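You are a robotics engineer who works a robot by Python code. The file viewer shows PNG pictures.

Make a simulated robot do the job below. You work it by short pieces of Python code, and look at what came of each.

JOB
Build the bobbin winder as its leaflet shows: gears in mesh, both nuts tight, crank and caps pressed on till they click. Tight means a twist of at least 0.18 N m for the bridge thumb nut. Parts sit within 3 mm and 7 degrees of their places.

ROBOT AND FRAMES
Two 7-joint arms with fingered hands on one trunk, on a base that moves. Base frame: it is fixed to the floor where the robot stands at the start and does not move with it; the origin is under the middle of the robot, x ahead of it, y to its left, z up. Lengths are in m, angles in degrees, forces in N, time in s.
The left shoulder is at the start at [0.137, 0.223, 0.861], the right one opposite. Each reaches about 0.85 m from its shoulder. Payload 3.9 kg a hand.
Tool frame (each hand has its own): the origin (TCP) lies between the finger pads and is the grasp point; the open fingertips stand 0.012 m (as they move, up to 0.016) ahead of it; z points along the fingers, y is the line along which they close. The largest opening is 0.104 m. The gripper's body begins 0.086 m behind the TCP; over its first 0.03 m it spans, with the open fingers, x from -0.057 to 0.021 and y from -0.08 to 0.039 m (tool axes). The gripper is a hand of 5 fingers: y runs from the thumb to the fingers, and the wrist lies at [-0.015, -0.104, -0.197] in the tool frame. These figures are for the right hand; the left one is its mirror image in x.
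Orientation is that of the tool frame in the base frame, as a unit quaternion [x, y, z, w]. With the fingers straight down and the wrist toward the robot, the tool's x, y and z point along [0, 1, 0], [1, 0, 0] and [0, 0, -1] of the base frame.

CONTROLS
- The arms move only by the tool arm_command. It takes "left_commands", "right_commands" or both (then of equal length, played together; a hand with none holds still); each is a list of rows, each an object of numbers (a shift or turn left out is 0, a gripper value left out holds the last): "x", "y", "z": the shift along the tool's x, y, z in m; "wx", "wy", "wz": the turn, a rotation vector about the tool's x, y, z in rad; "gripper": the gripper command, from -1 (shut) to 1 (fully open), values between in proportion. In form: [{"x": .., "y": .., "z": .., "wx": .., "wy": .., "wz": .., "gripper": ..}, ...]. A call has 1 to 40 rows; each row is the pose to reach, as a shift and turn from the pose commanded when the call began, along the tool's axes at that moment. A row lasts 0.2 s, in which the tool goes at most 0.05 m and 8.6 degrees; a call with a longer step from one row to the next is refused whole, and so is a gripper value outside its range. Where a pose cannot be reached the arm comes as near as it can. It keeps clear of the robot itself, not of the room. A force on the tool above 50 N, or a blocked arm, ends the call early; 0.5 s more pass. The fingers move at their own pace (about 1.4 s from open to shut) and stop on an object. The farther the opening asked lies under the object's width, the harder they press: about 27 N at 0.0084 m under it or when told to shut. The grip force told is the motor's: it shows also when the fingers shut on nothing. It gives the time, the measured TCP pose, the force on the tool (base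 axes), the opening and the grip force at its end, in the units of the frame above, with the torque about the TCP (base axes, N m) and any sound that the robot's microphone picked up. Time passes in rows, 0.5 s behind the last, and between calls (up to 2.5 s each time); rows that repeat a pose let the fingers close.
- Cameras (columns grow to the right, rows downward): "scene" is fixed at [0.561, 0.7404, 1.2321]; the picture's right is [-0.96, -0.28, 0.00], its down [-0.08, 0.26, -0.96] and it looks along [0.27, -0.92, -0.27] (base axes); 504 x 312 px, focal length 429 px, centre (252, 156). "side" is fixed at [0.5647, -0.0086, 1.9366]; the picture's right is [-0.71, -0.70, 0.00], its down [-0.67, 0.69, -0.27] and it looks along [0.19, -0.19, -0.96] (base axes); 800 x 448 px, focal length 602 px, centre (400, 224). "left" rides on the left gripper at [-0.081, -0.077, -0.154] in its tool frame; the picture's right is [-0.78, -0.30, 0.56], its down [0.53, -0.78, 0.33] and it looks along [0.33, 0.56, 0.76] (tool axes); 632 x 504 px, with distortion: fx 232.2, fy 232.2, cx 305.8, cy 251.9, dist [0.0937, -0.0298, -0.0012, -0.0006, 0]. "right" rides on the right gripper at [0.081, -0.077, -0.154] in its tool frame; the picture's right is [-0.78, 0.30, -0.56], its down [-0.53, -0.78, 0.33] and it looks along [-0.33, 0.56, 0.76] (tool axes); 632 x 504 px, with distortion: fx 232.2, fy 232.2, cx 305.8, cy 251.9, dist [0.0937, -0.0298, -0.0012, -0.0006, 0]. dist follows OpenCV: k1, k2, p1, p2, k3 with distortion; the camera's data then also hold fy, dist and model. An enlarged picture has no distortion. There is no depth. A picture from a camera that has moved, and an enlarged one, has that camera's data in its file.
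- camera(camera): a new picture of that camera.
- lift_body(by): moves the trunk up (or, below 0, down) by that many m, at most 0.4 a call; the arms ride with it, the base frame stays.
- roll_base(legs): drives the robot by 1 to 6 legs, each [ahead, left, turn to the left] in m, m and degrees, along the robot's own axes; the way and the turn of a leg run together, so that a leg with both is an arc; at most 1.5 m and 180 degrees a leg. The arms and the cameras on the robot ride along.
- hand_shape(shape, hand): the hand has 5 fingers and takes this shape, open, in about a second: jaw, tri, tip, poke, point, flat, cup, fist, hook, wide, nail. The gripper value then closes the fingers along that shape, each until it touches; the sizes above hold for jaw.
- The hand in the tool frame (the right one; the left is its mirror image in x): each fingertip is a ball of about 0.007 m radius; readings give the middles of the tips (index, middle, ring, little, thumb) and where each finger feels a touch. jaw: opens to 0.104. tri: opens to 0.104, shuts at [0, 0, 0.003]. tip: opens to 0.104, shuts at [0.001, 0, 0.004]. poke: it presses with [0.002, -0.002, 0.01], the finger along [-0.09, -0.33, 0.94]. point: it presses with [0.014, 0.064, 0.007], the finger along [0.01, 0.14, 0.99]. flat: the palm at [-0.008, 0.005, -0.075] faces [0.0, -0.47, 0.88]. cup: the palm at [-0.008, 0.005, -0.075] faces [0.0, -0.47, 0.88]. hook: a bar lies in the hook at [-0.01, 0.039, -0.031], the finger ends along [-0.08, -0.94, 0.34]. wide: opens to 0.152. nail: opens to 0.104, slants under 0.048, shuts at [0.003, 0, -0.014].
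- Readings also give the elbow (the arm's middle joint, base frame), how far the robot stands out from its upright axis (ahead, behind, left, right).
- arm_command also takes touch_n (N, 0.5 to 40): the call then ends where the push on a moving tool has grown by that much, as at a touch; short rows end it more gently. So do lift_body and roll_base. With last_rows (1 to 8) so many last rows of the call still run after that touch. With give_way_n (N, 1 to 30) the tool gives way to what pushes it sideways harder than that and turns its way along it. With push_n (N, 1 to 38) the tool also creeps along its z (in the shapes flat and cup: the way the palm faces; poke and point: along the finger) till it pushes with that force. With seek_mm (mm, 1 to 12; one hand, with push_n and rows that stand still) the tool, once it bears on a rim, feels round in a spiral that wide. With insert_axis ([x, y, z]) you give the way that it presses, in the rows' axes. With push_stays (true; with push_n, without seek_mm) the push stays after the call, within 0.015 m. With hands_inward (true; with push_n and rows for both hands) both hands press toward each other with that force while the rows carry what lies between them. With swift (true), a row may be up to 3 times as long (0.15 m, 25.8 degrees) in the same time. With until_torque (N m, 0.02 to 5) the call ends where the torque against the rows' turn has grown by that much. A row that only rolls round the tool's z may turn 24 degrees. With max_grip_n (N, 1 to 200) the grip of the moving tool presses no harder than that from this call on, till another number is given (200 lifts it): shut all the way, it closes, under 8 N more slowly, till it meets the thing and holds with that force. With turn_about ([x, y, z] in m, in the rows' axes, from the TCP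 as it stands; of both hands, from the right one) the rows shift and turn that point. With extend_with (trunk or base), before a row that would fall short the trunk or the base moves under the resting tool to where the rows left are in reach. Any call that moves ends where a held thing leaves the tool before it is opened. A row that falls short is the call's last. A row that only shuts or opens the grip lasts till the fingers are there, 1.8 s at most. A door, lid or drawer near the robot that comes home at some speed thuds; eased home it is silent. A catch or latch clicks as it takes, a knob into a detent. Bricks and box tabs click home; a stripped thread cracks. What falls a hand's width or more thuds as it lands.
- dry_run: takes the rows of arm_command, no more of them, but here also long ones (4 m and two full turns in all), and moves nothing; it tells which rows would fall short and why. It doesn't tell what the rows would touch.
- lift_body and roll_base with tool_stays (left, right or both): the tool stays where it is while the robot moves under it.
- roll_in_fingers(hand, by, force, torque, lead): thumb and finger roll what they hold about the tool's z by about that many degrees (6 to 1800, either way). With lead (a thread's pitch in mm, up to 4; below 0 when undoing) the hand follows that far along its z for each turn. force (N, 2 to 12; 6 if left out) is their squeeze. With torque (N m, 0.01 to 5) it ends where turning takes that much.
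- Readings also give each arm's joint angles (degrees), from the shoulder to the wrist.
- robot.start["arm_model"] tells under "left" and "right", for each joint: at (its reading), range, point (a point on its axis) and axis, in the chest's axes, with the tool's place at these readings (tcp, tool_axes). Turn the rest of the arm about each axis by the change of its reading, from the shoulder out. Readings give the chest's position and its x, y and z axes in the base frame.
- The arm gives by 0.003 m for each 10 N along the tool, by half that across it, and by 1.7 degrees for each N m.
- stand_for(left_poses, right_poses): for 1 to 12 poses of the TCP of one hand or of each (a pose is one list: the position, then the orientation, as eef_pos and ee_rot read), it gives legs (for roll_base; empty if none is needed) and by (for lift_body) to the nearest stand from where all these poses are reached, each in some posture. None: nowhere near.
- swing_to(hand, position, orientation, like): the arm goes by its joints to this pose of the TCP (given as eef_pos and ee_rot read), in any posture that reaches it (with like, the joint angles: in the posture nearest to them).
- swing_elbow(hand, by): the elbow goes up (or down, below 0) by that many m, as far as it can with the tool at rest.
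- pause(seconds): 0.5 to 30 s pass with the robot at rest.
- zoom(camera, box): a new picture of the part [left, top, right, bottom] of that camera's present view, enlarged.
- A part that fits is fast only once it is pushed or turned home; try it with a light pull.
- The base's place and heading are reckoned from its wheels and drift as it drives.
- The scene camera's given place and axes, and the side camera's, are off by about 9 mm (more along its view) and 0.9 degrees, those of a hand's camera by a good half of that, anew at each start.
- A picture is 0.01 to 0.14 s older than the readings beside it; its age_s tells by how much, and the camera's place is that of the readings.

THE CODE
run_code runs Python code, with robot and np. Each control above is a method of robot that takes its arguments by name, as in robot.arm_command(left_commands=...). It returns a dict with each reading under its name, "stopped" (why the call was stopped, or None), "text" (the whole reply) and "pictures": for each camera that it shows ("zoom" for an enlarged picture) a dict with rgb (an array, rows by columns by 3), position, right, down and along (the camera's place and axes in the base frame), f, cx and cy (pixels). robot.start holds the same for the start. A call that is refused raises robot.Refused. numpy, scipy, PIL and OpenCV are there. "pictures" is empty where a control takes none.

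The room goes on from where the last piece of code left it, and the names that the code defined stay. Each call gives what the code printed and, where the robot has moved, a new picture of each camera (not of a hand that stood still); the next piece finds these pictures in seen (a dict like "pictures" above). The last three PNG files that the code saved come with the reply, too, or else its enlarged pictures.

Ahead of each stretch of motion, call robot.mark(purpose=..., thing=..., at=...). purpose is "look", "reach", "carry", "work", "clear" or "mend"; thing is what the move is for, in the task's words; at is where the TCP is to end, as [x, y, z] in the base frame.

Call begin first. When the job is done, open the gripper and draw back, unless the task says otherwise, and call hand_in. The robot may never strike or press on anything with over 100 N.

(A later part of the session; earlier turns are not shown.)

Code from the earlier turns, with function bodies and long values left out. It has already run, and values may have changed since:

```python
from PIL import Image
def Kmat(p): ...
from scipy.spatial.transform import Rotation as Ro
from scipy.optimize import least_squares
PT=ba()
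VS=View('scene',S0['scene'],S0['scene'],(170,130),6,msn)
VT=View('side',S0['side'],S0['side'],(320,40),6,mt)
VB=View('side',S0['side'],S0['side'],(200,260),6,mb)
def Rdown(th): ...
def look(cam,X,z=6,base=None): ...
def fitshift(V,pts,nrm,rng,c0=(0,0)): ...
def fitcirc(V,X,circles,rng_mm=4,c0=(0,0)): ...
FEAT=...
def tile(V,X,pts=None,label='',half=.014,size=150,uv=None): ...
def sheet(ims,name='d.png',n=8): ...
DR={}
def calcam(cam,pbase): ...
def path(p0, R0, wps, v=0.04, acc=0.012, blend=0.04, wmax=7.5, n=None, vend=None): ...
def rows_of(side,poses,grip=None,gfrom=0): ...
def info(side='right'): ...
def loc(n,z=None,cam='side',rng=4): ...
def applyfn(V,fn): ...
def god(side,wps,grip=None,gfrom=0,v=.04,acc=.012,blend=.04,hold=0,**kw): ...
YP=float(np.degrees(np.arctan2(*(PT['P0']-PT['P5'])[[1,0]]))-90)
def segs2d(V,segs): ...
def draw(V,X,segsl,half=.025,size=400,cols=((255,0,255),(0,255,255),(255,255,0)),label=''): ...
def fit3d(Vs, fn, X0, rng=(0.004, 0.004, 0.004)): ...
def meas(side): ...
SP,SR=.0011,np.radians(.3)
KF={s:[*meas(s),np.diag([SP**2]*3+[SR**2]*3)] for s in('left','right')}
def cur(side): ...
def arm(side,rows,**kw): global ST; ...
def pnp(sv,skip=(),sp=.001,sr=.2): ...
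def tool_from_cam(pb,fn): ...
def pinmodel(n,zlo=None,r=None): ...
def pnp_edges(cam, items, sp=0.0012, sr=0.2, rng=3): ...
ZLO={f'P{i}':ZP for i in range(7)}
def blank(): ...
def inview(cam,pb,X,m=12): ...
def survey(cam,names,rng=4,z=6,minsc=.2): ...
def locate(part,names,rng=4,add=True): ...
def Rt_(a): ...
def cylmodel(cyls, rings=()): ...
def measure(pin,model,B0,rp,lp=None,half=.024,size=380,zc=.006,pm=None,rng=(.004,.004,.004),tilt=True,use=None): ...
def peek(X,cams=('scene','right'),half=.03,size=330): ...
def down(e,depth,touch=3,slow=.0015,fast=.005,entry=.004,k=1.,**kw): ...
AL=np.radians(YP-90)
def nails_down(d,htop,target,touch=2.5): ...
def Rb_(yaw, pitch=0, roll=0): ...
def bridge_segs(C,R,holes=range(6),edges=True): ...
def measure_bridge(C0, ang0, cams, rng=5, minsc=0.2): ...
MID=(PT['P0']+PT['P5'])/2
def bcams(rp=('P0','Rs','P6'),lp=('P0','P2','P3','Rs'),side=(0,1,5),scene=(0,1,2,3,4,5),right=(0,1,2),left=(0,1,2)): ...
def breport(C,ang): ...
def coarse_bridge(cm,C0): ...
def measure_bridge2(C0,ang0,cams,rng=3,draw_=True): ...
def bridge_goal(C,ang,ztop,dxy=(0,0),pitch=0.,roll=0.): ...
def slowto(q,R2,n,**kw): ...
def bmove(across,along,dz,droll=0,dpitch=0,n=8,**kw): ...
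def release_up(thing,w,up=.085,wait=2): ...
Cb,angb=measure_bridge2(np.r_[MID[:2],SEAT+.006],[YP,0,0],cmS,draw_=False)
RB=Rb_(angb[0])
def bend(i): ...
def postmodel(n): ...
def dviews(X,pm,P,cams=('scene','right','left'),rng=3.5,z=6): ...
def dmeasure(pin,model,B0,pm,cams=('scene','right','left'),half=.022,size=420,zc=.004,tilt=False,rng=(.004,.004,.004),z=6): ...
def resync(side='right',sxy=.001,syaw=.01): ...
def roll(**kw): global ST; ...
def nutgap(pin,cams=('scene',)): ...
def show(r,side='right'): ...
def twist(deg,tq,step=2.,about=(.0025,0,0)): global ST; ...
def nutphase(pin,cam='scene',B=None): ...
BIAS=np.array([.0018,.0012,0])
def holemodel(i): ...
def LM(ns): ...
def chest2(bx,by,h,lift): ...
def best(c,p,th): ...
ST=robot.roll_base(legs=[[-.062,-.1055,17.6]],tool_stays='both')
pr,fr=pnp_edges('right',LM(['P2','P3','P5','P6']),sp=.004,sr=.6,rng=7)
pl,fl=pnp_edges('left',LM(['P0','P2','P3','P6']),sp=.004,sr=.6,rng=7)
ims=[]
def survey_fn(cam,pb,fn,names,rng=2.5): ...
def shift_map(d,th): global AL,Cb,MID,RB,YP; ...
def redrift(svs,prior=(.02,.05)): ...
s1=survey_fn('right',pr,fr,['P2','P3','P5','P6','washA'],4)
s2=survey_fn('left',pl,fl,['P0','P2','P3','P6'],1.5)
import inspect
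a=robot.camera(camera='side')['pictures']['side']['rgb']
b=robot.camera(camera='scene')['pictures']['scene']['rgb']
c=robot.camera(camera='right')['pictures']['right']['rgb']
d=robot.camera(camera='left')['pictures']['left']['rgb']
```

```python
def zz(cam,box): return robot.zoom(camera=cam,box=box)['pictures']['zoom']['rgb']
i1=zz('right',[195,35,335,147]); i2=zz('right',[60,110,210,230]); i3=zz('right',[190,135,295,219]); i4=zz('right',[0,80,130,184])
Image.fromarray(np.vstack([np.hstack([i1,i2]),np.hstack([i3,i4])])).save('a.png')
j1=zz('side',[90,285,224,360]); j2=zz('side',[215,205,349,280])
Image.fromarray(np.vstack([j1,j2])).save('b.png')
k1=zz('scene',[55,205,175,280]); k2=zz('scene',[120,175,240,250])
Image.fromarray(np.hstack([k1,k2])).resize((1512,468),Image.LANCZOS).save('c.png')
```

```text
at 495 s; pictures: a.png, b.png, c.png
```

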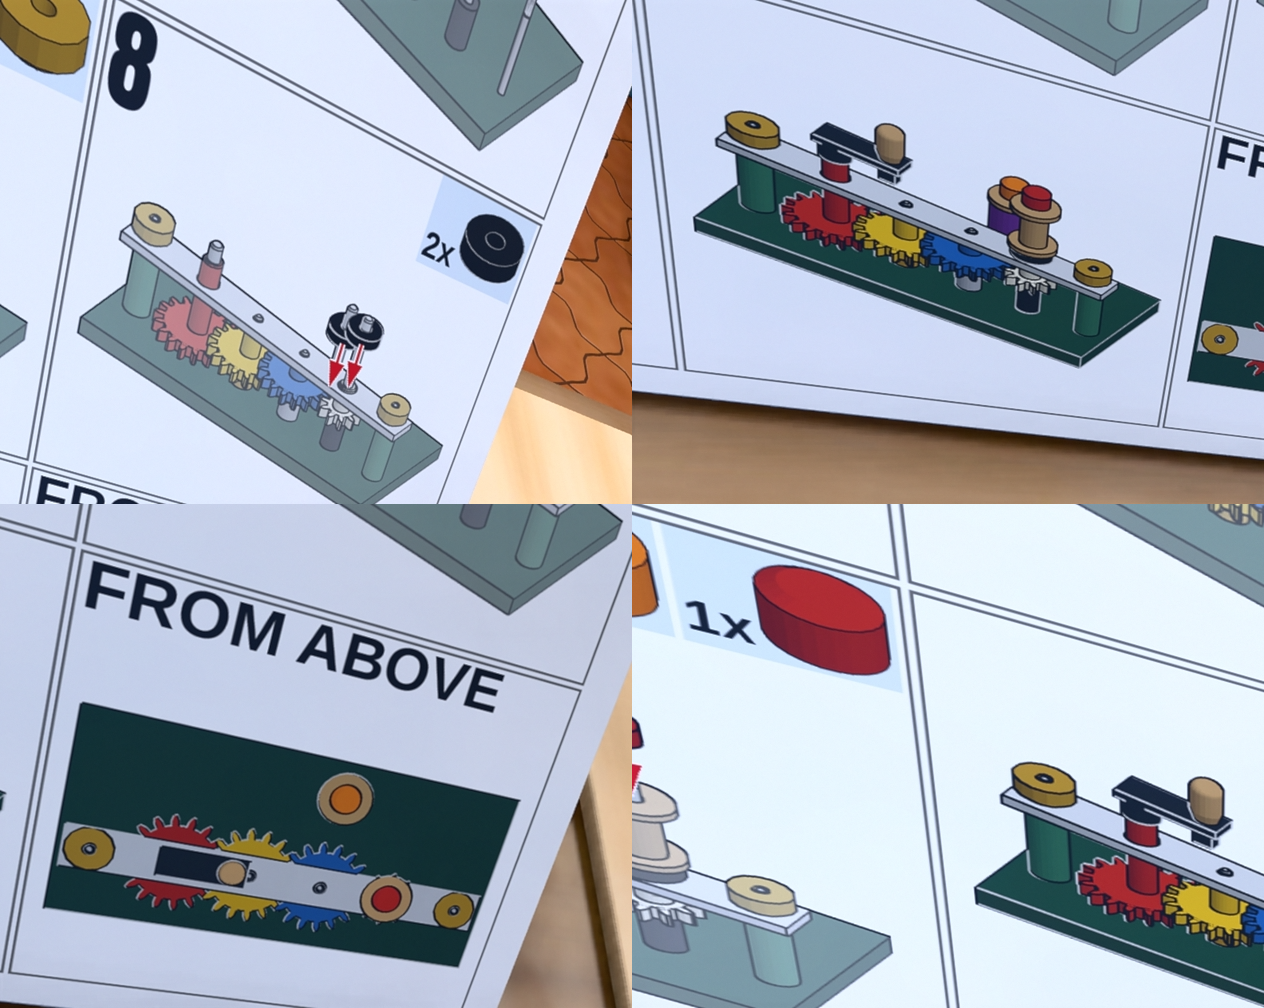

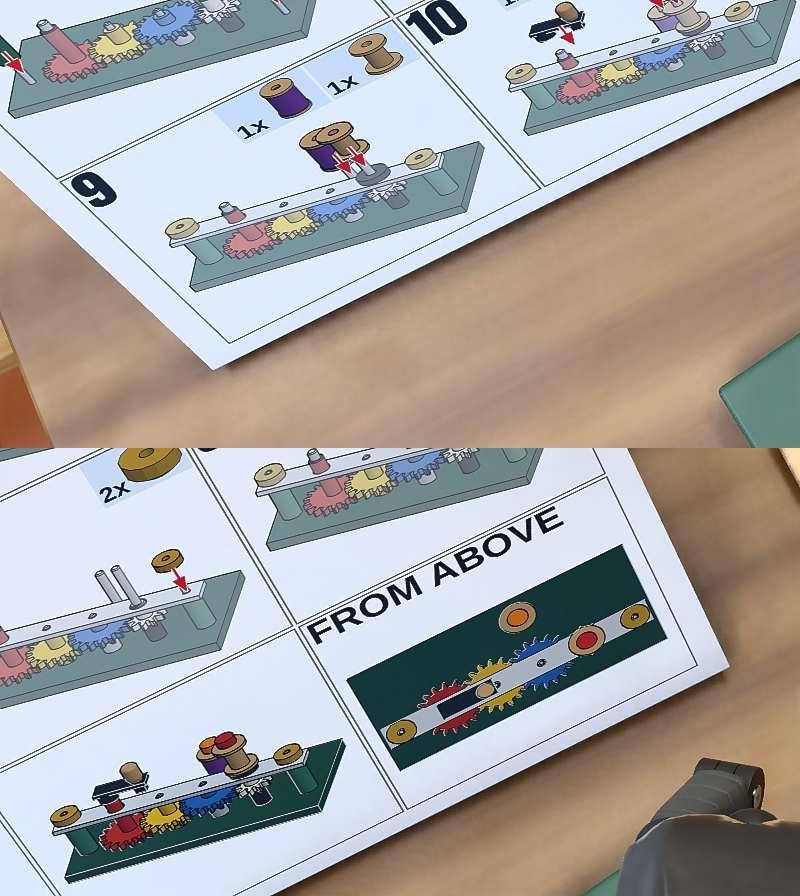

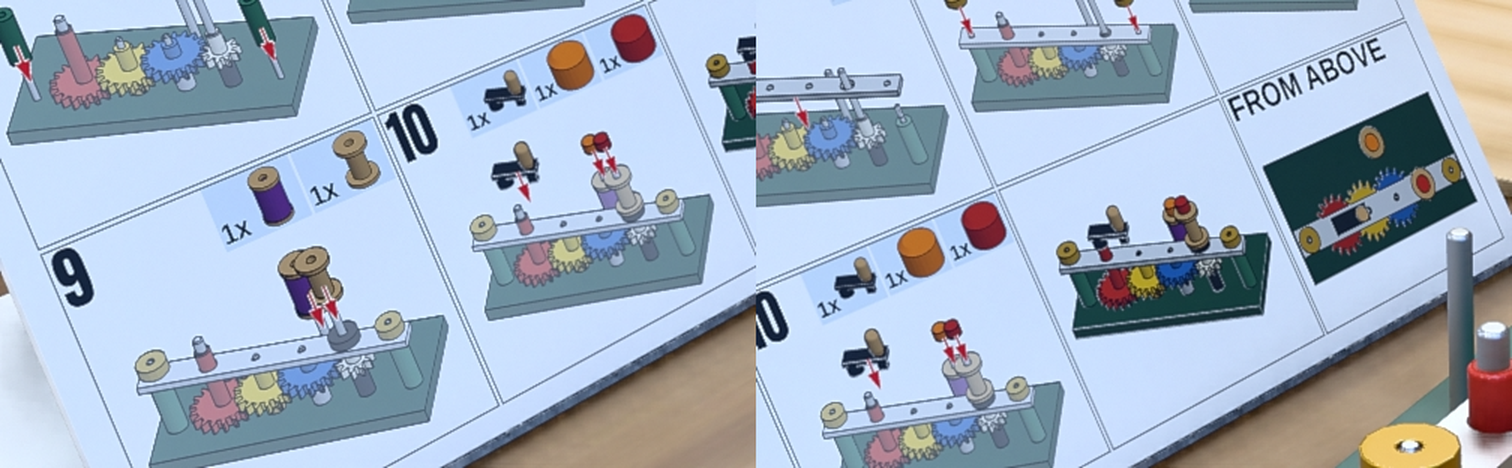

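```python
pb,fn=pnp_edges('right',LM(['P2','P3','P5','P6']))
pt,Rt=tool_from_cam(pb,fn); print('tool by cam - cmd',((pt-cur('right')[0])*1000).round(1))
rowsim=[]
for n in ('P6','W','Rs'):
    Vs=[look('scene',PT[n])]
    if inview('right',pb,PT[n]): V=look('right',PT[n],6,pb); applyfn(V,fn); Vs.append(V)
    if n!='W': Vs.append(look('side',PT[n]))
    pm=pinmodel(n,max(ZLO[n]+.001,PT[n][2]-.02))
    X,sc=fit3d(Vs,pm,PT[n],(.002,.002,.002)); print(n,((X-PT[n])*1000).round(2),round(float(sc),3),len(Vs))
    ims=[draw(V,X,[pm(V,X)],half=.015,size=300) for V in Vs]
    while len(ims)<3: ims.append(ims[0]*0)
    rowsim.append(np.hstack(ims))
Image.fromarray(np.vstack(rowsim)).save('a.png')
FEAT['rcap']=[(.0095,0)]; FEAT['ocap']=[(.0095,0)]
ims=[]
for n in ('washA','washB','spool','bob','rcap','ocap'):
    X,sc,V,pts=loc(n); print(n,((X-PT[n])*1000).round(1),round(float(sc),2)); ims.append(tile(V,X,pts,n,half=.022,size=230))
Image.fromarray(np.hstack(ims)).save('b.png')
```

```text
right pnp [-0.33  0.27 -0.24 -0.21  0.02  0.1 ] {'P2': 3.1, 'P3': 5.6, 'P5': 0.3, 'P6': 1.0}
tool by cam - cmd [0.6 1.8 1.4]
P6 [0.  0.  0.3] 0.253 3
W [ 0.   -0.65  0.85] 0.311 2
Rs [0.   0.5  1.35] 0.249 2
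washA [-0.1 -0.1  0. ] 0.41
washB [-0. -0.  0.] 0.41
spool [-0.  -0.1 -0. ] 0.4
bob [0. 0. 0.] 0.36
rcap [-0.6  0.3  0. ] 0.31
ocap [-0.4  0.6  0. ] 0.24
at 495 s; pictures: a.png, b.png
```

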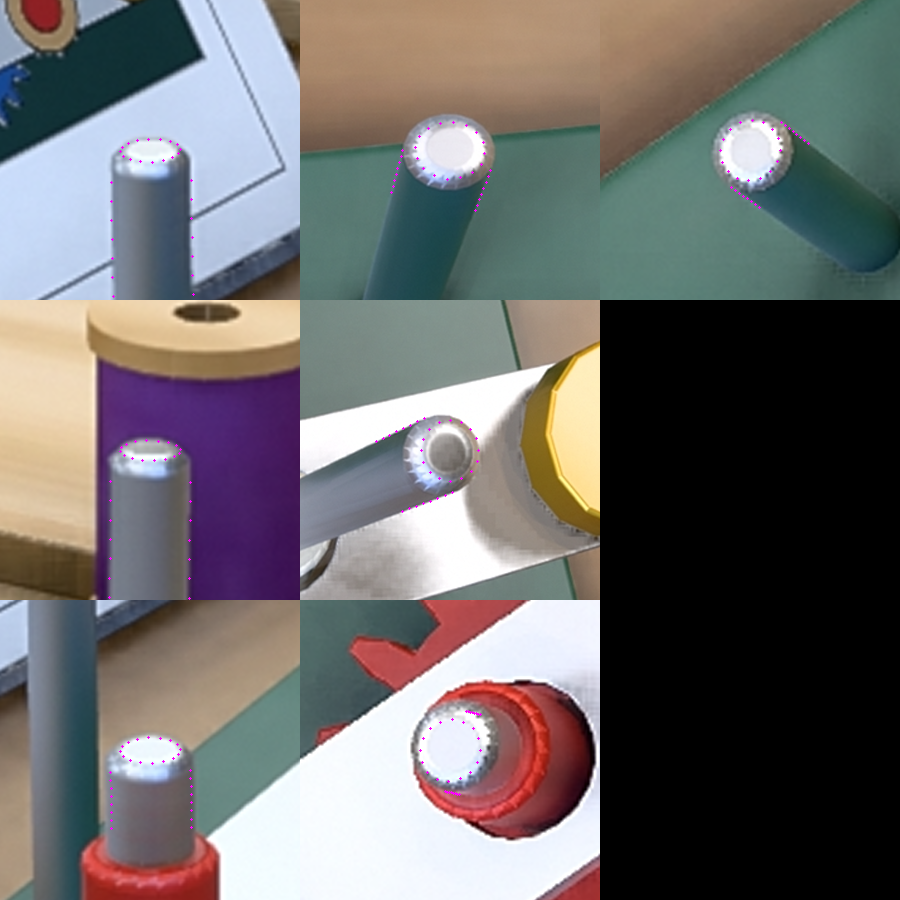

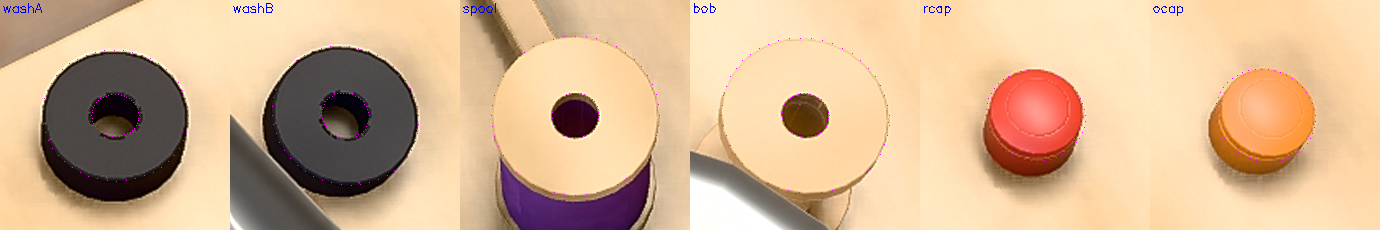

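```python
PT['P6']=PT['P6']+[0,0,.0003]; PT['W']=PT['W']+[0,-.0004,.0008]; PT['Rs']=PT['Rs']+[0,.0003,.0013]
for n in ('rcap','ocap'): PT[n]=loc(n)[0]
GN_=np.array([.002,-.0005])
def hoverpose(n,yaw,h,g=GN_): return PT[n]+[0,0,h]-Rdown(yaw)@np.r_[g,0]-BIAS
T=hoverpose('washA',-15,.012); p=cur('right')[0]
robot.mark(purpose='reach',thing='black washer',at=[float(v) for v in T-[0,0,.027]])
god('right',[([.76,-.12,.98],Rdown(-38)),(T+[-.01,.02,.05],Rdown(-15)),(T,None)],grip=.039,v=.045,blend=.05); info()
d,pt,Rt,sv=locate('washA',['washA','rcap','ocap','bob','washB','spool'])
Image.fromarray(np.hstack(sv[2])).save('d.png')
```

```text
t=499.3 right p=[ 0.9597 -0.5027  0.8697] yaw=-15.1 tilt=[ 0.01 -0.17] F=[-0.1, 0.4, 1.1] T=[0.0, 0.05, 0.03] w=0.0401 g=0.0
   innov [-1.7  1.1  3.2] [-0.07  0.09 -0.11]
tips [[0.002, 0.0268, -0.0135], [-0.0099, -0.004, -0.047], [-0.0247, -0.0069, -0.0546], [-0.0361, -0.008, -0.0618], [0.0017, -0.0283, -0.0156]] 
q [82.0, 74.6, -103.2, 48.1, 87.7, -36.5, 25.4] elbow [0.564, -0.469, 1.1606] chest [0.1833, -0.0718, 1.1846]
pnp [ 0.2   1.72 -0.18 -0.2   0.03 -0.01] {'washA': 0.2}
tool by cam [ 0.9585 -0.5007  0.8693] [-0.2  -0.26] minus cmd mm [-1.2  2.  -0.4] | part in tool [0.0019 0.0041 0.0142]
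at 499 s; pictures: scene, right, side, d.png
```

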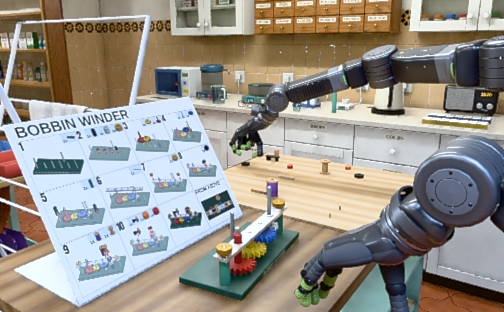

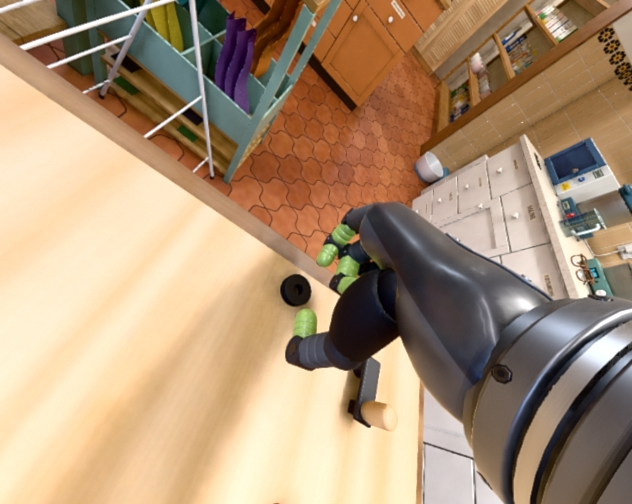

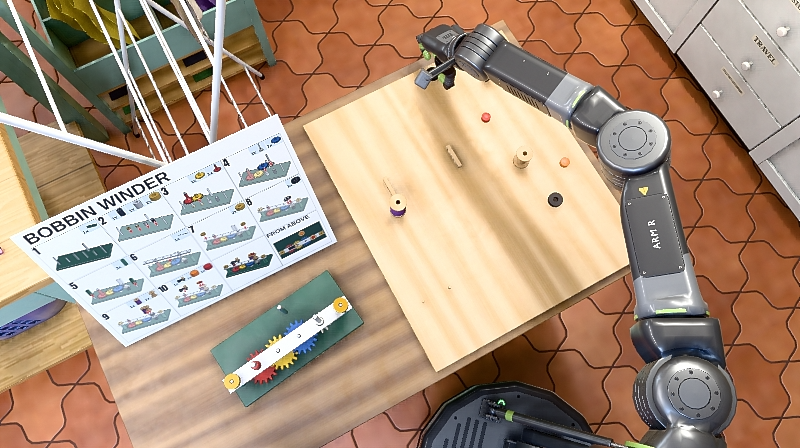

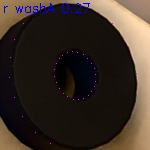

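```python
WM=cylmodel([(.014,0,.008,'tkbs')],[(.0045,.008,('right','side'))])
def part_in_tool(model,B0,rng=(.005,.005,.005),z=6,half=.03):
    # fits a model in the hand camera alone; gives its bottom centre in the tool frame
    pb=robot.camera(camera='right')['pictures']['right']; V=look('right',B0+[0,0,.005],z,pb); fn=np.zeros(6); applyfn(V,fn); pt,Rt=tool_from_cam(pb,fn)
    u=(B0-V.o); u/=np.linalg.norm(u); out=[]
    for t in np.arange(-.008,.0081,.001):
        B=B0+u*t; pts,nr=segs2d(V,model(V,B)); s,sc=fitshift(V,pts,nr,min(45,5/V.mm(B))); uv=V.proj(B)+s; out.append((sc,t,V.onz(*uv,B[2])))
    for sc,t,B in out: print(round(t*1000),round(float(sc),3),(Rt.T@(B-pt)).round(4))
    sc,t,B=max(out,key=lambda o:o[0]); return Rt.T@(B-pt),draw(V,B+[0,0,.005],[model(V,B)],half=half,size=420)
b,im=part_in_tool(WM,PT['washA']-[0,0,.008])
Vs_=look('scene',PT['washA']); pc,Rc=cur('right'); tips=[pc+BIAS*0+Rc@np.array(t) for t in (ST['right_fingertips'][0],ST['right_fingertips'][4])]
im2=draw(Vs_,PT['washA']+[0,0,.015],[WM(Vs_,PT['washA']-[0,0,.008]),[np.array(tips)]],half=.05,size=420)
Image.fromarray(np.hstack([im,im2])).save('a.png')
pbC=robot.camera(camera='right')['pictures']['right']; VcrR=look('right',np.array([.892,-.574,.868]),5,pbC); fnC=pnp(survey('right',['washA'])); applyfn(VcrR,fnC)
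Image.fromarray(VcrR.img).save('b.png')
```

```text
-8 0.202 [0.0047 0.0003 0.0158]
-7 0.206 [0.0043 0.0008 0.0167]
-6 0.211 [0.004  0.0013 0.0175]
-5 0.216 [0.0036 0.0018 0.0184]
-4 0.224 [0.0033 0.0022 0.0192]
-3 0.229 [0.0029 0.0027 0.0201]
-2 0.236 [0.0025 0.0032 0.0209]
-1 0.254 [0.0021 0.004  0.0217]
0 0.291 [0.0017 0.0045 0.0226]
1 0.324 [0.0013 0.0049 0.0234]
2 0.347 [0.0009 0.0053 0.0243]
3 0.357 [0.0006 0.0057 0.0251]
4 0.351 [0.0002 0.0061 0.026 ]
5 0.331 [-0.0002  0.0065  0.0268]
6 0.297 [-0.0007  0.0069  0.0276]
7 0.281 [-0.0009  0.0076  0.0285]
8 0.272 [-0.0012  0.0081  0.0293]
pnp [ 0.2   1.74 -0.18 -0.2   0.03 -0.01] {'washA': 0.2}
at 499 s; pictures: a.png, b.png
```

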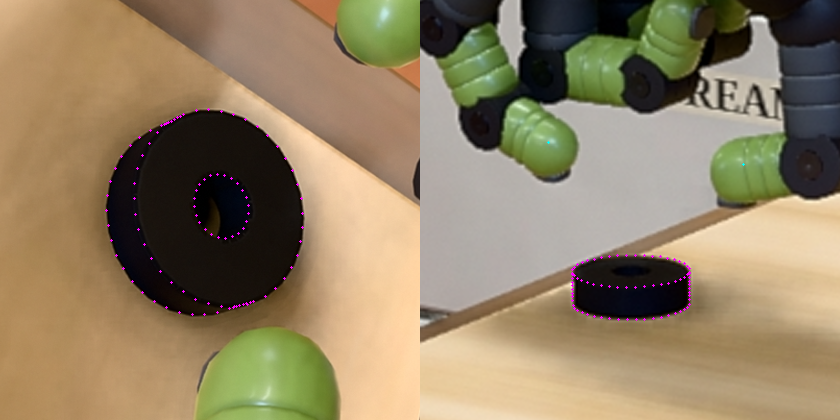

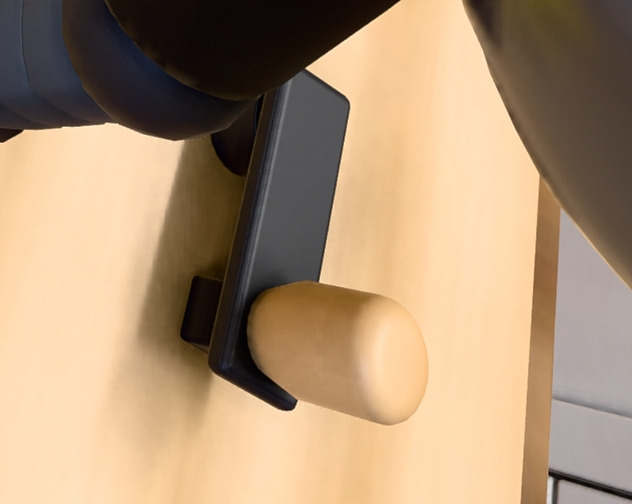

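```python
nails_down(np.array([.0012,.0044,.0155]),.008,GN_)
if ST['stopped']:
    arm('right',[dict(gripper=-1)]*3,max_grip_n=6,push_n=3); info()
peek(PT['washA']+[0,0,.005],('scene','right'),half=.04,size=420)
```

```text
t=501.6 right p=[ 0.9643 -0.5044  0.84  ] yaw=-15.1 tilt=[-0.01 -0.14] F=[-0.7, -0.1, 0.9] T=[0.01, 0.02, 0.03] w=0.0401 g=0.0
   | right_touch: [-, -, -, -, [-0.0001, -0.0255, -0.0067]]
   | stopped in row 9 (right hand): the force on the tool changed by as much as was asked
   innov [ 0.2  1.  -0. ] [ 0.1   0.1  -0.03]
t=503.7 right p=[ 0.9644 -0.5044  0.8389] yaw=-15.1 tilt=[-0.02 -0.13] F=[2.7, -2.0, 0.8] T=[0.0, -0.01, -0.01] w=0.0336 g=5.8
   | right_mean force: [1.37, -0.83, 1.91]
   | right_touch: [[-0.0029, 0.0214, -0.0082], -, -, -, [-0.0009, -0.0203, -0.0088]]
   innov [ 0.6  0.1 -1.1] [ 0.07  0.08 -0.13]
tips [[0.0012, 0.025, -0.0139], [-0.0093, -0.0042, -0.0535], [-0.0253, -0.0066, -0.0599], [-0.0359, -0.0079, -0.0653], [0.0019, -0.0191, -0.0163]] 
q [75.7, 70.6, -101.6, 41.1, 93.9, -32.8, 20.8] elbow [0.576, -0.4544, 1.1431] chest [0.1838, -0.072, 1.1846]
at 504 s; pictures: scene, right, side, d.png
```

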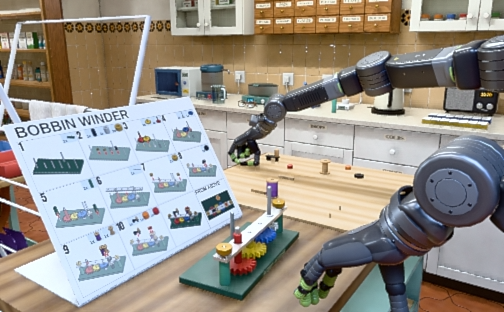

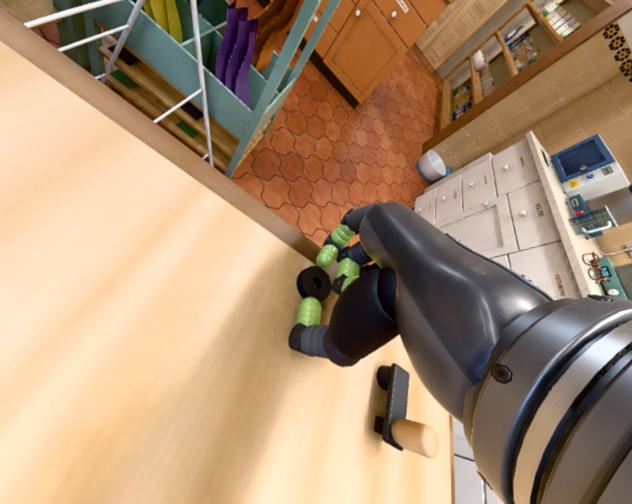

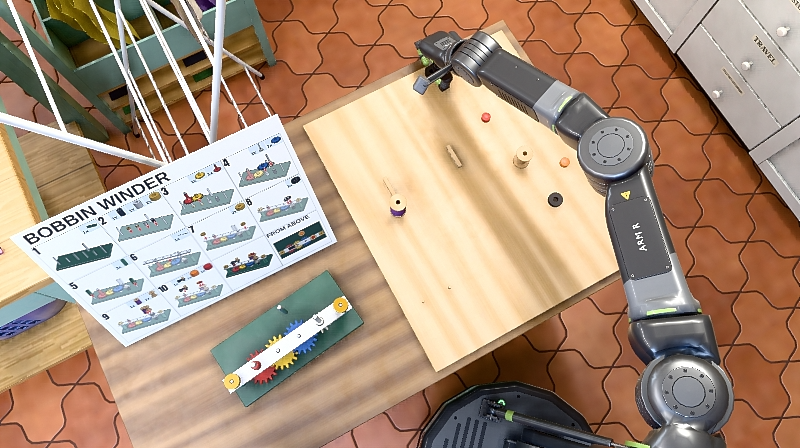

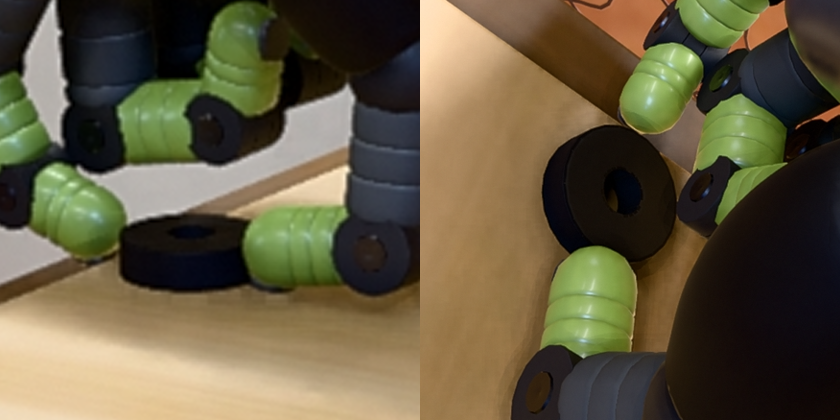

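```python
arm('right',[dict(z=-.0005,gripper=-1)]*5,max_grip_n=7,push_n=1); info()
peek(PT['washA']+[0,0,.005],('scene','right'),half=.04,size=420)
```

```text
t=504.8 right p=[ 0.9649 -0.5046  0.8399] yaw=-15.1 tilt=[-0.05 -0.12] F=[2.5, -1.0, -0.7] T=[-0.01, 0.01, -0.01] w=0.0277 g=6.2
   | right_mean force: [4.75, -2.22, 1.16]
   | right_touch: [[-0.0013, 0.018, -0.0091], -, -, -, [0.0032, -0.0087, -0.0164]]
   | stopped in row 3 (right hand): the held thing left the tool; the commanded pose is now the measured one
   innov [ 2.  -1.   0.5] [ 0.08  0.23 -0.12]
tips [[0.002, 0.0234, -0.0139], [-0.0089, -0.0022, -0.0582], [-0.025, -0.0046, -0.0652], [-0.0365, -0.0054, -0.071], [0.0027, -0.0163, -0.016]] 
q [75.6, 70.3, -101.3, 40.4, 94.5, -33.0, 20.1] elbow [0.5773, -0.4533, 1.1455] chest [0.184, -0.0722, 1.1849]
at 505 s; pictures: scene, right, side, d.png
```

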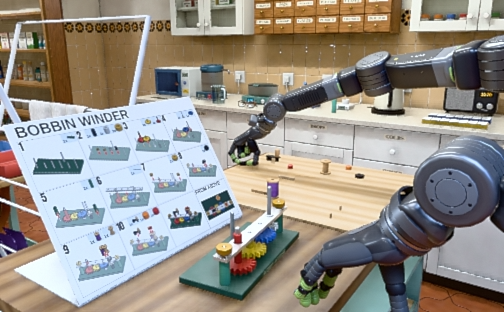

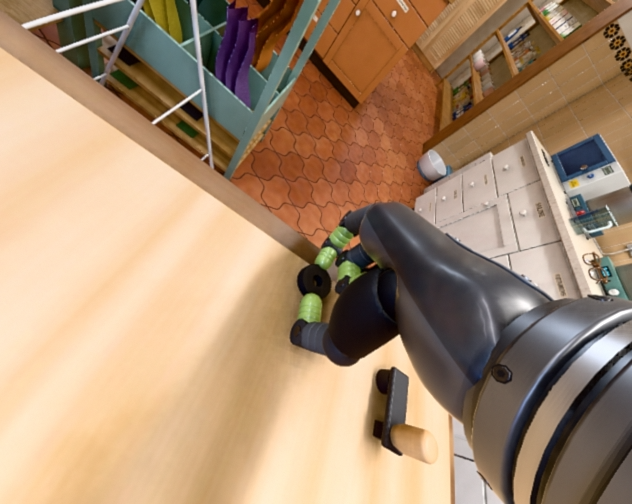

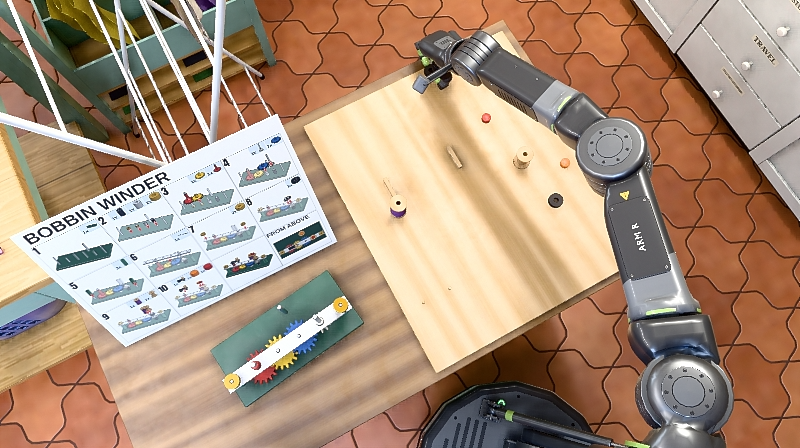

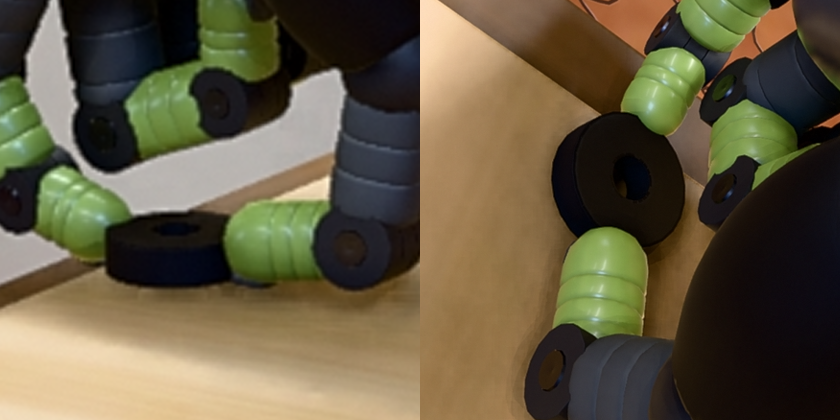

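```python
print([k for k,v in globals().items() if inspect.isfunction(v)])
resync()
p=cur('right')[0]
for pin,z in (('P6',.916),('W',.962)):
  for yaw in (-25,-18,-10,-3,5,10):
    T=np.r_[PT[pin][:2]-.002,z]
    ps=path(*cur('right'),[(p+[0,0,.04],None),([T[0],T[1],.985],Rdown(yaw)),(T,None),(T-[0,0,.03],None)],.045,.012,.03)
    t=robot.dry_run(right_commands=rows_of('right',ps))['text']; print(pin,yaw,len(ps),t.split('\n')[0][:230])
```

```text
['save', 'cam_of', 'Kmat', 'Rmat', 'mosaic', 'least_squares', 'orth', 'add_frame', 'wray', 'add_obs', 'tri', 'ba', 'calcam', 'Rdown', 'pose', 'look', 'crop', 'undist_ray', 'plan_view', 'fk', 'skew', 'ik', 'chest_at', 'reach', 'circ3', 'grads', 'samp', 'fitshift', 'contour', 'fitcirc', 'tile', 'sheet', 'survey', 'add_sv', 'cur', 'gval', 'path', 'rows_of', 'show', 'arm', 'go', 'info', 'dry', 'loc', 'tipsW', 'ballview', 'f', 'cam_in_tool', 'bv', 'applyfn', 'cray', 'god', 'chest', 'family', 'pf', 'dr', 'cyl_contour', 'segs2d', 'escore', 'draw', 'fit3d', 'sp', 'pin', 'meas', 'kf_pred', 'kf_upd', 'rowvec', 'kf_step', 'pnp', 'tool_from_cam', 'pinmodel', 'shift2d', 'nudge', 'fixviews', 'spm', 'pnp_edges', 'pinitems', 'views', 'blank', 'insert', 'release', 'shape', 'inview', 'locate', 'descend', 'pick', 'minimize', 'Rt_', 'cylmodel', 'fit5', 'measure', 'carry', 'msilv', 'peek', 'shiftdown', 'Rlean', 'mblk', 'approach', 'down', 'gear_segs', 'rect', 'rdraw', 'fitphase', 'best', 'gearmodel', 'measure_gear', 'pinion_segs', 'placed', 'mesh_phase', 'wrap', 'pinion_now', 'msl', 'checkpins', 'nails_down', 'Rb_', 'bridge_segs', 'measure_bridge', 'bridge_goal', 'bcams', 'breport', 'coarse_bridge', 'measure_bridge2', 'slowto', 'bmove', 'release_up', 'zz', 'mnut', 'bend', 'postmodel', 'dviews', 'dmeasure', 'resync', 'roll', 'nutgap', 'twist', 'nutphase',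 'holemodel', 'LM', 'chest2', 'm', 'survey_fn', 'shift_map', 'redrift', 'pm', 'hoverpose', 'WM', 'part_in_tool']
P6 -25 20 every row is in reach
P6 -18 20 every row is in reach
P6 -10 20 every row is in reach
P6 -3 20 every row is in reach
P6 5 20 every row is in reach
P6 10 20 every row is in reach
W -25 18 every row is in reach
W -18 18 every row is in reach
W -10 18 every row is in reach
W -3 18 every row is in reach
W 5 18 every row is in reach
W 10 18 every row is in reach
at 505 s; pictures: scene, side
```

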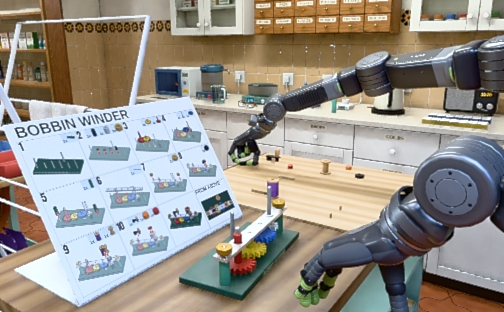

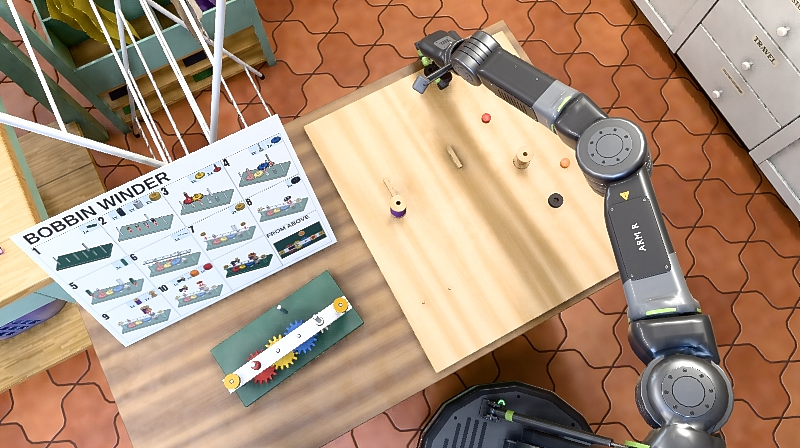

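```python
print([ (j['range']) for j in robot.start['arm_model']['right']['joints']] if 'joints' in robot.start['arm_model']['right'] else robot.start['arm_model']['right'])
for yaw in (30,45,55,65,80):
    T=np.r_[PT['P6'][:2]-.002,.916]
    ps=path(*cur('right'),[(p+[0,0,.04],None),([T[0],T[1],.985],Rdown(yaw)),(T,None),(T-[0,0,.065],None)],.045,.012,.03)
    t=robot.dry_run(right_commands=rows_of('right',ps))['text']; print(yaw,len(ps),t[:600])
```

```text
{'at': [50.63, 134.75, 31.18, 86.98, 133.48, -101.22, 19.43], 'range': [[-66.0, 170.0], [-23.0, 147.0], [-147.0, 147.0], [2.0, 144.0], [-164.0, 164.0], [-115.0, 115.0], [-172.0, 172.0]], 'point': [[0.0374, -0.1522, 0.0], [0.0373, -0.2217, 0.0001], [-0.0163, -0.2914, 0.044], [-0.1364, -0.4467, 0.1642], [-0.1256, -0.4295, 0.2609], [-0.0789, -0.3622, 0.4495], [-0.0293, -0.3623, 0.4256]], 'axis': [[-0.0007, -1.0, 0.0014], [-0.6323, -0.0006, -0.7747], [-0.546, -0.7091, 0.4462], [-0.7976, 0.6029, -0.0178], [0.2272, 0.3277, 0.9171], [0.1434, -0.9427, 0.3013], [0.9007, -0.0019, -0.4345]], 'slides': [False, False, False, False, False, False, False], 'tcp': [0.1043, -0.3476, 0.3219], 'tool_axes': [[0.0012, 1.0, -0.0019], [0.8891, -0.0002, 0.4578], [0.4578, -0.0022, -0.8891]]}
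30 20 every row is in reach
right fingertips at the last pose, as now bent (base frame): [[0.834, 0.046, 0.865], [0.817, 0.024, 0.909], [0.823, 0.009, 0.916], [0.829, -0.002, 0.922], [0.799, 0.028, 0.867]]
45 21 every row is in reach
right fingertips at the last pose, as now bent (base frame): [[0.83, 0.051, 0.865], [0.82, 0.025, 0.909], [0.829, 0.012, 0.916], [0.837, 0.003, 0.922], [0.801, 0.024, 0.867]]
55 21 every row is in reach
right fingertips at the last pose, as now bent (base frame): [[0.826, 0.053, 0.865], [0.821, 0.026, 0.909], [0.832, 0.014, 0.916], [0.842, 0.008, 0.922], [0.803, 0.022, 0.867]]
65 21 every row is in reach
right fingertips at the last pose, as now bent (base frame): [[0.823, 0.055, 0.865], [0.822, 0.027, 0.909], [0.835, 0.018, 0.916], [0.846, 0.013, 0.922], [0.805, 0.02, 0.867]]
80 21 every row is in reach
right fingertips at the last pose, as now bent (base frame): [[0.817, 0.056, 0.865], [0.823, 0.029, 0.909], [0.838, 0.024, 0.916], [0.85, 0.022, 0.922], [0.809, 0.018, 0.867]]
at 505 s; pictures: scene, side
```

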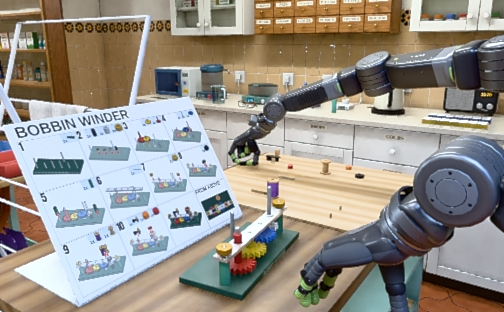

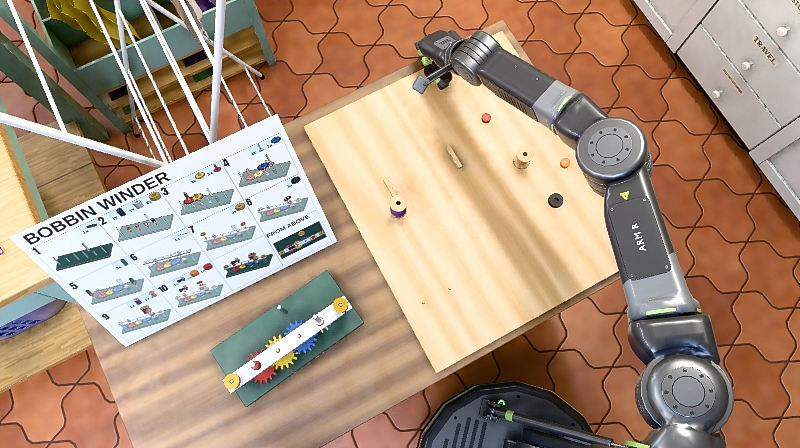

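```python
def rayof(cam,uv):
    pb=robot.camera(camera=cam)['pictures'][cam]; R,t,D,o=calcam(cam,pb); K=Kmat(pb); q=np.array([(uv[0]-K[0,2])/K[0,0],(uv[1]-K[1,2])/K[1,1],1]); d=R.T@D@q; return o,d/np.linalg.norm(d)
def tri2(*rs):
    A=sum(np.eye(3)-np.outer(d,d) for o,d in rs); b=sum((np.eye(3)-np.outer(d,d))@o for o,d in rs); return np.linalg.solve(A,b)
LF=[tri2(rayof('scene',a),rayof('side',b)) for a,b in (((189,98),(278,114)),((242,217),(337,242)),((78,306),(126,346)),((3,126),(10,235)))]
for x in LF: print(x)
```

```text
[ 0.9932 -0.1707  1.1007]
[ 0.8497 -0.1225  0.8388]
[0.9787 0.2771 0.8419]
[1.1232 0.2286 1.1031]
at 505 s; pictures: none, as the robot has not moved
```

```python
def carry2(thing,pin,zb,gap=.007,yaw=-10,off=(0,0),via=(),lift=.04,zc=.985,v=.042,acc=.008):
    p=cur('right')[0]; T=PT[pin]+[0,0,gap+zb]-Rdown(yaw)@np.r_[off,0]-BIAS; zc=max(zc,T[2]+.018)
    robot.mark(purpose='carry',thing=thing,at=[float(v_) for v_ in T])
    god('right',[(p+[0,0,lift],None)]+list(via)+[([T[0],T[1],zc],Rdown(yaw)),(T,None)],grip=0,v=v,acc=acc,blend=.03)
    print('q',ST['right_joint angles'],'elbow',ST['right_elbow'],'tips',ST['right_fingertips'][0],ST['right_fingertips'][4])
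    return PT[pin]+[0,0,gap]
B0=carry2('black washer','P6',-.008,yaw=-10,off=(.002,.001),via=[([.81,-.2,.985],Rdown(-12))],lift=.05)
if not ST['stopped']:
    e,a,Vs=measure('P6',WM,B0,LM(['P0','P2','P3','P5']),LM(['P0','P2','P3']),zc=.008,half=.028,size=420,rng=(.006,.006,.004))
```

```text
t=510.2 right p=[0.8138 0.0309 0.9159] yaw=-10.0 tilt=[ 0.01 -0.  ] F=[-0.1, 0.2, -0.5] T=[0.0, -0.02, -0.01] w=0.024 g=6.7
   | right_touch: [[0.0016, 0.016, -0.0133], -, -, -, [0.0018, -0.0098, -0.0158]]
   innov [-0.1 -0.3  0.1] [-0.09 -0.07 -0.23]
q [88.7, 34.3, -97.7, 88.4, 50.3, -84.5, 98.6] elbow [0.6515, -0.2579, 1.1647] tips [0.0023, 0.0205, -0.0144] [0.0019, -0.016, -0.0166]
right pnp [-0.29  0.51 -0.58 -0.05 -0.1   0.11] {'P0': 0.2, 'P2': 1.0, 'P3': 1.2, 'P5': 0.4}
left pnp [-0.13  0.38 -0.13 -0.04 -0.01 -0.02] {'P0': 0.3, 'P2': 1.0, 'P3': 0.6}
bottom rel pin mm [0.62 0.92 5.46] lean deg [ 0.3 -0.9] score 0.266
tool by cam - cmd [-0.1  1.9 -0.2] bottom in tool [ 0.0027  0.0033 -0.0066]
at 510 s; pictures: scene, right, side, d.png
```

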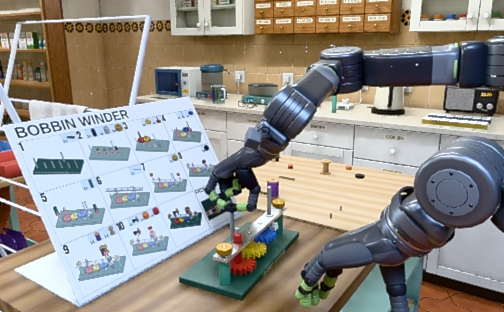

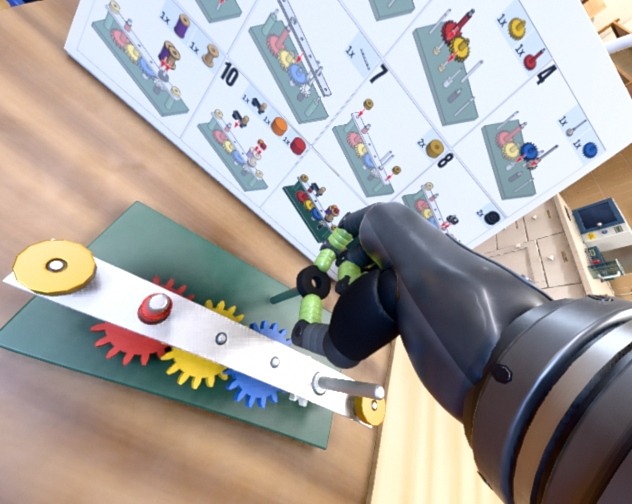

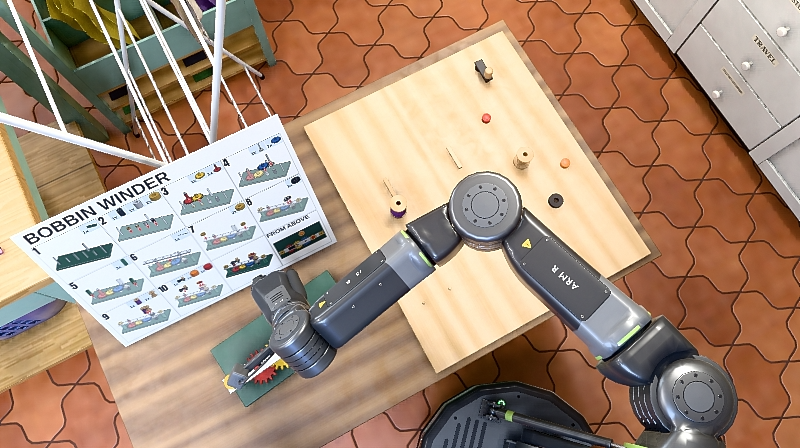

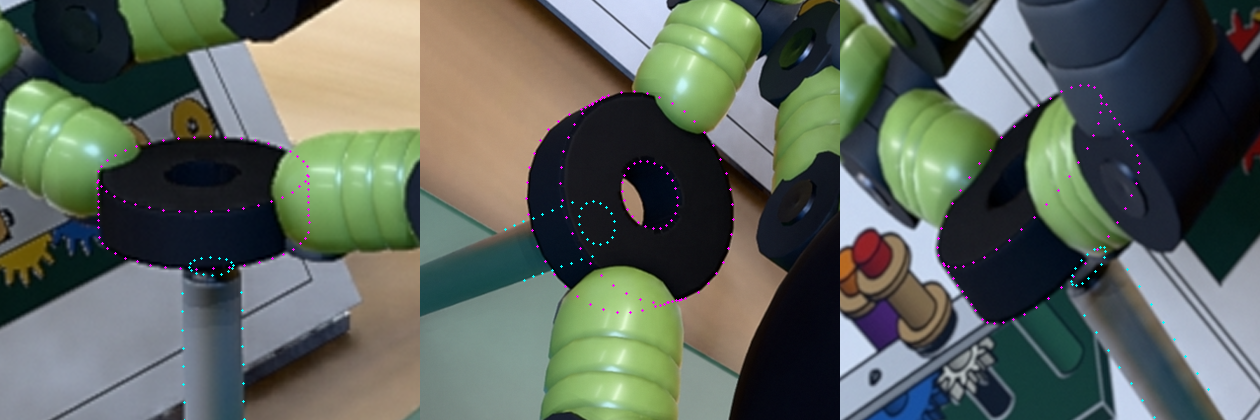

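```python
dz=down(e,.0085,touch=2.5,k=.7)
e2,a2,Vs=measure('P6',WM,PT['P6']-[0,0,dz],LM(['P0','P2','P3','P5']),LM(['P0','P2','P3']),zc=-.002,half=.035,size=420)
```

```text
t=512.4 right p=[0.8131 0.0307 0.902 ] yaw=-10.0 tilt=[ 0.02 -0.01] F=[-0.5, -0.6, -0.7] T=[0.0, 0.02, 0.0] w=0.0241 g=7.3
   | right_touch: [[0.0018, 0.0162, -0.0128], -, -, -, [0.002, -0.0094, -0.0149]]
   innov [-1.   1.6  0.2] [-0.08 -0.06 -0.21]
   depth on pin mm 8.4
right pnp [ 0.21  0.99 -0.7  -0.05 -0.03  0.09] {'P0': 0.1, 'P2': 0.6, 'P3': 1.3, 'P5': 0.6}
left pnp [-0.15  0.36 -0.08 -0.03  0.01 -0.06] {'P0': 0.4, 'P2': 1.8, 'P3': 1.0}
bottom rel pin mm [-0.16 -0.26 -8.34] lean deg [0.1 4.6] score 0.257
tool by cam - cmd [-0.6  1.6  0.3] bottom in tool [ 0.0021  0.0038 -0.0062]
at 512 s; pictures: scene, right, side, d.png
```

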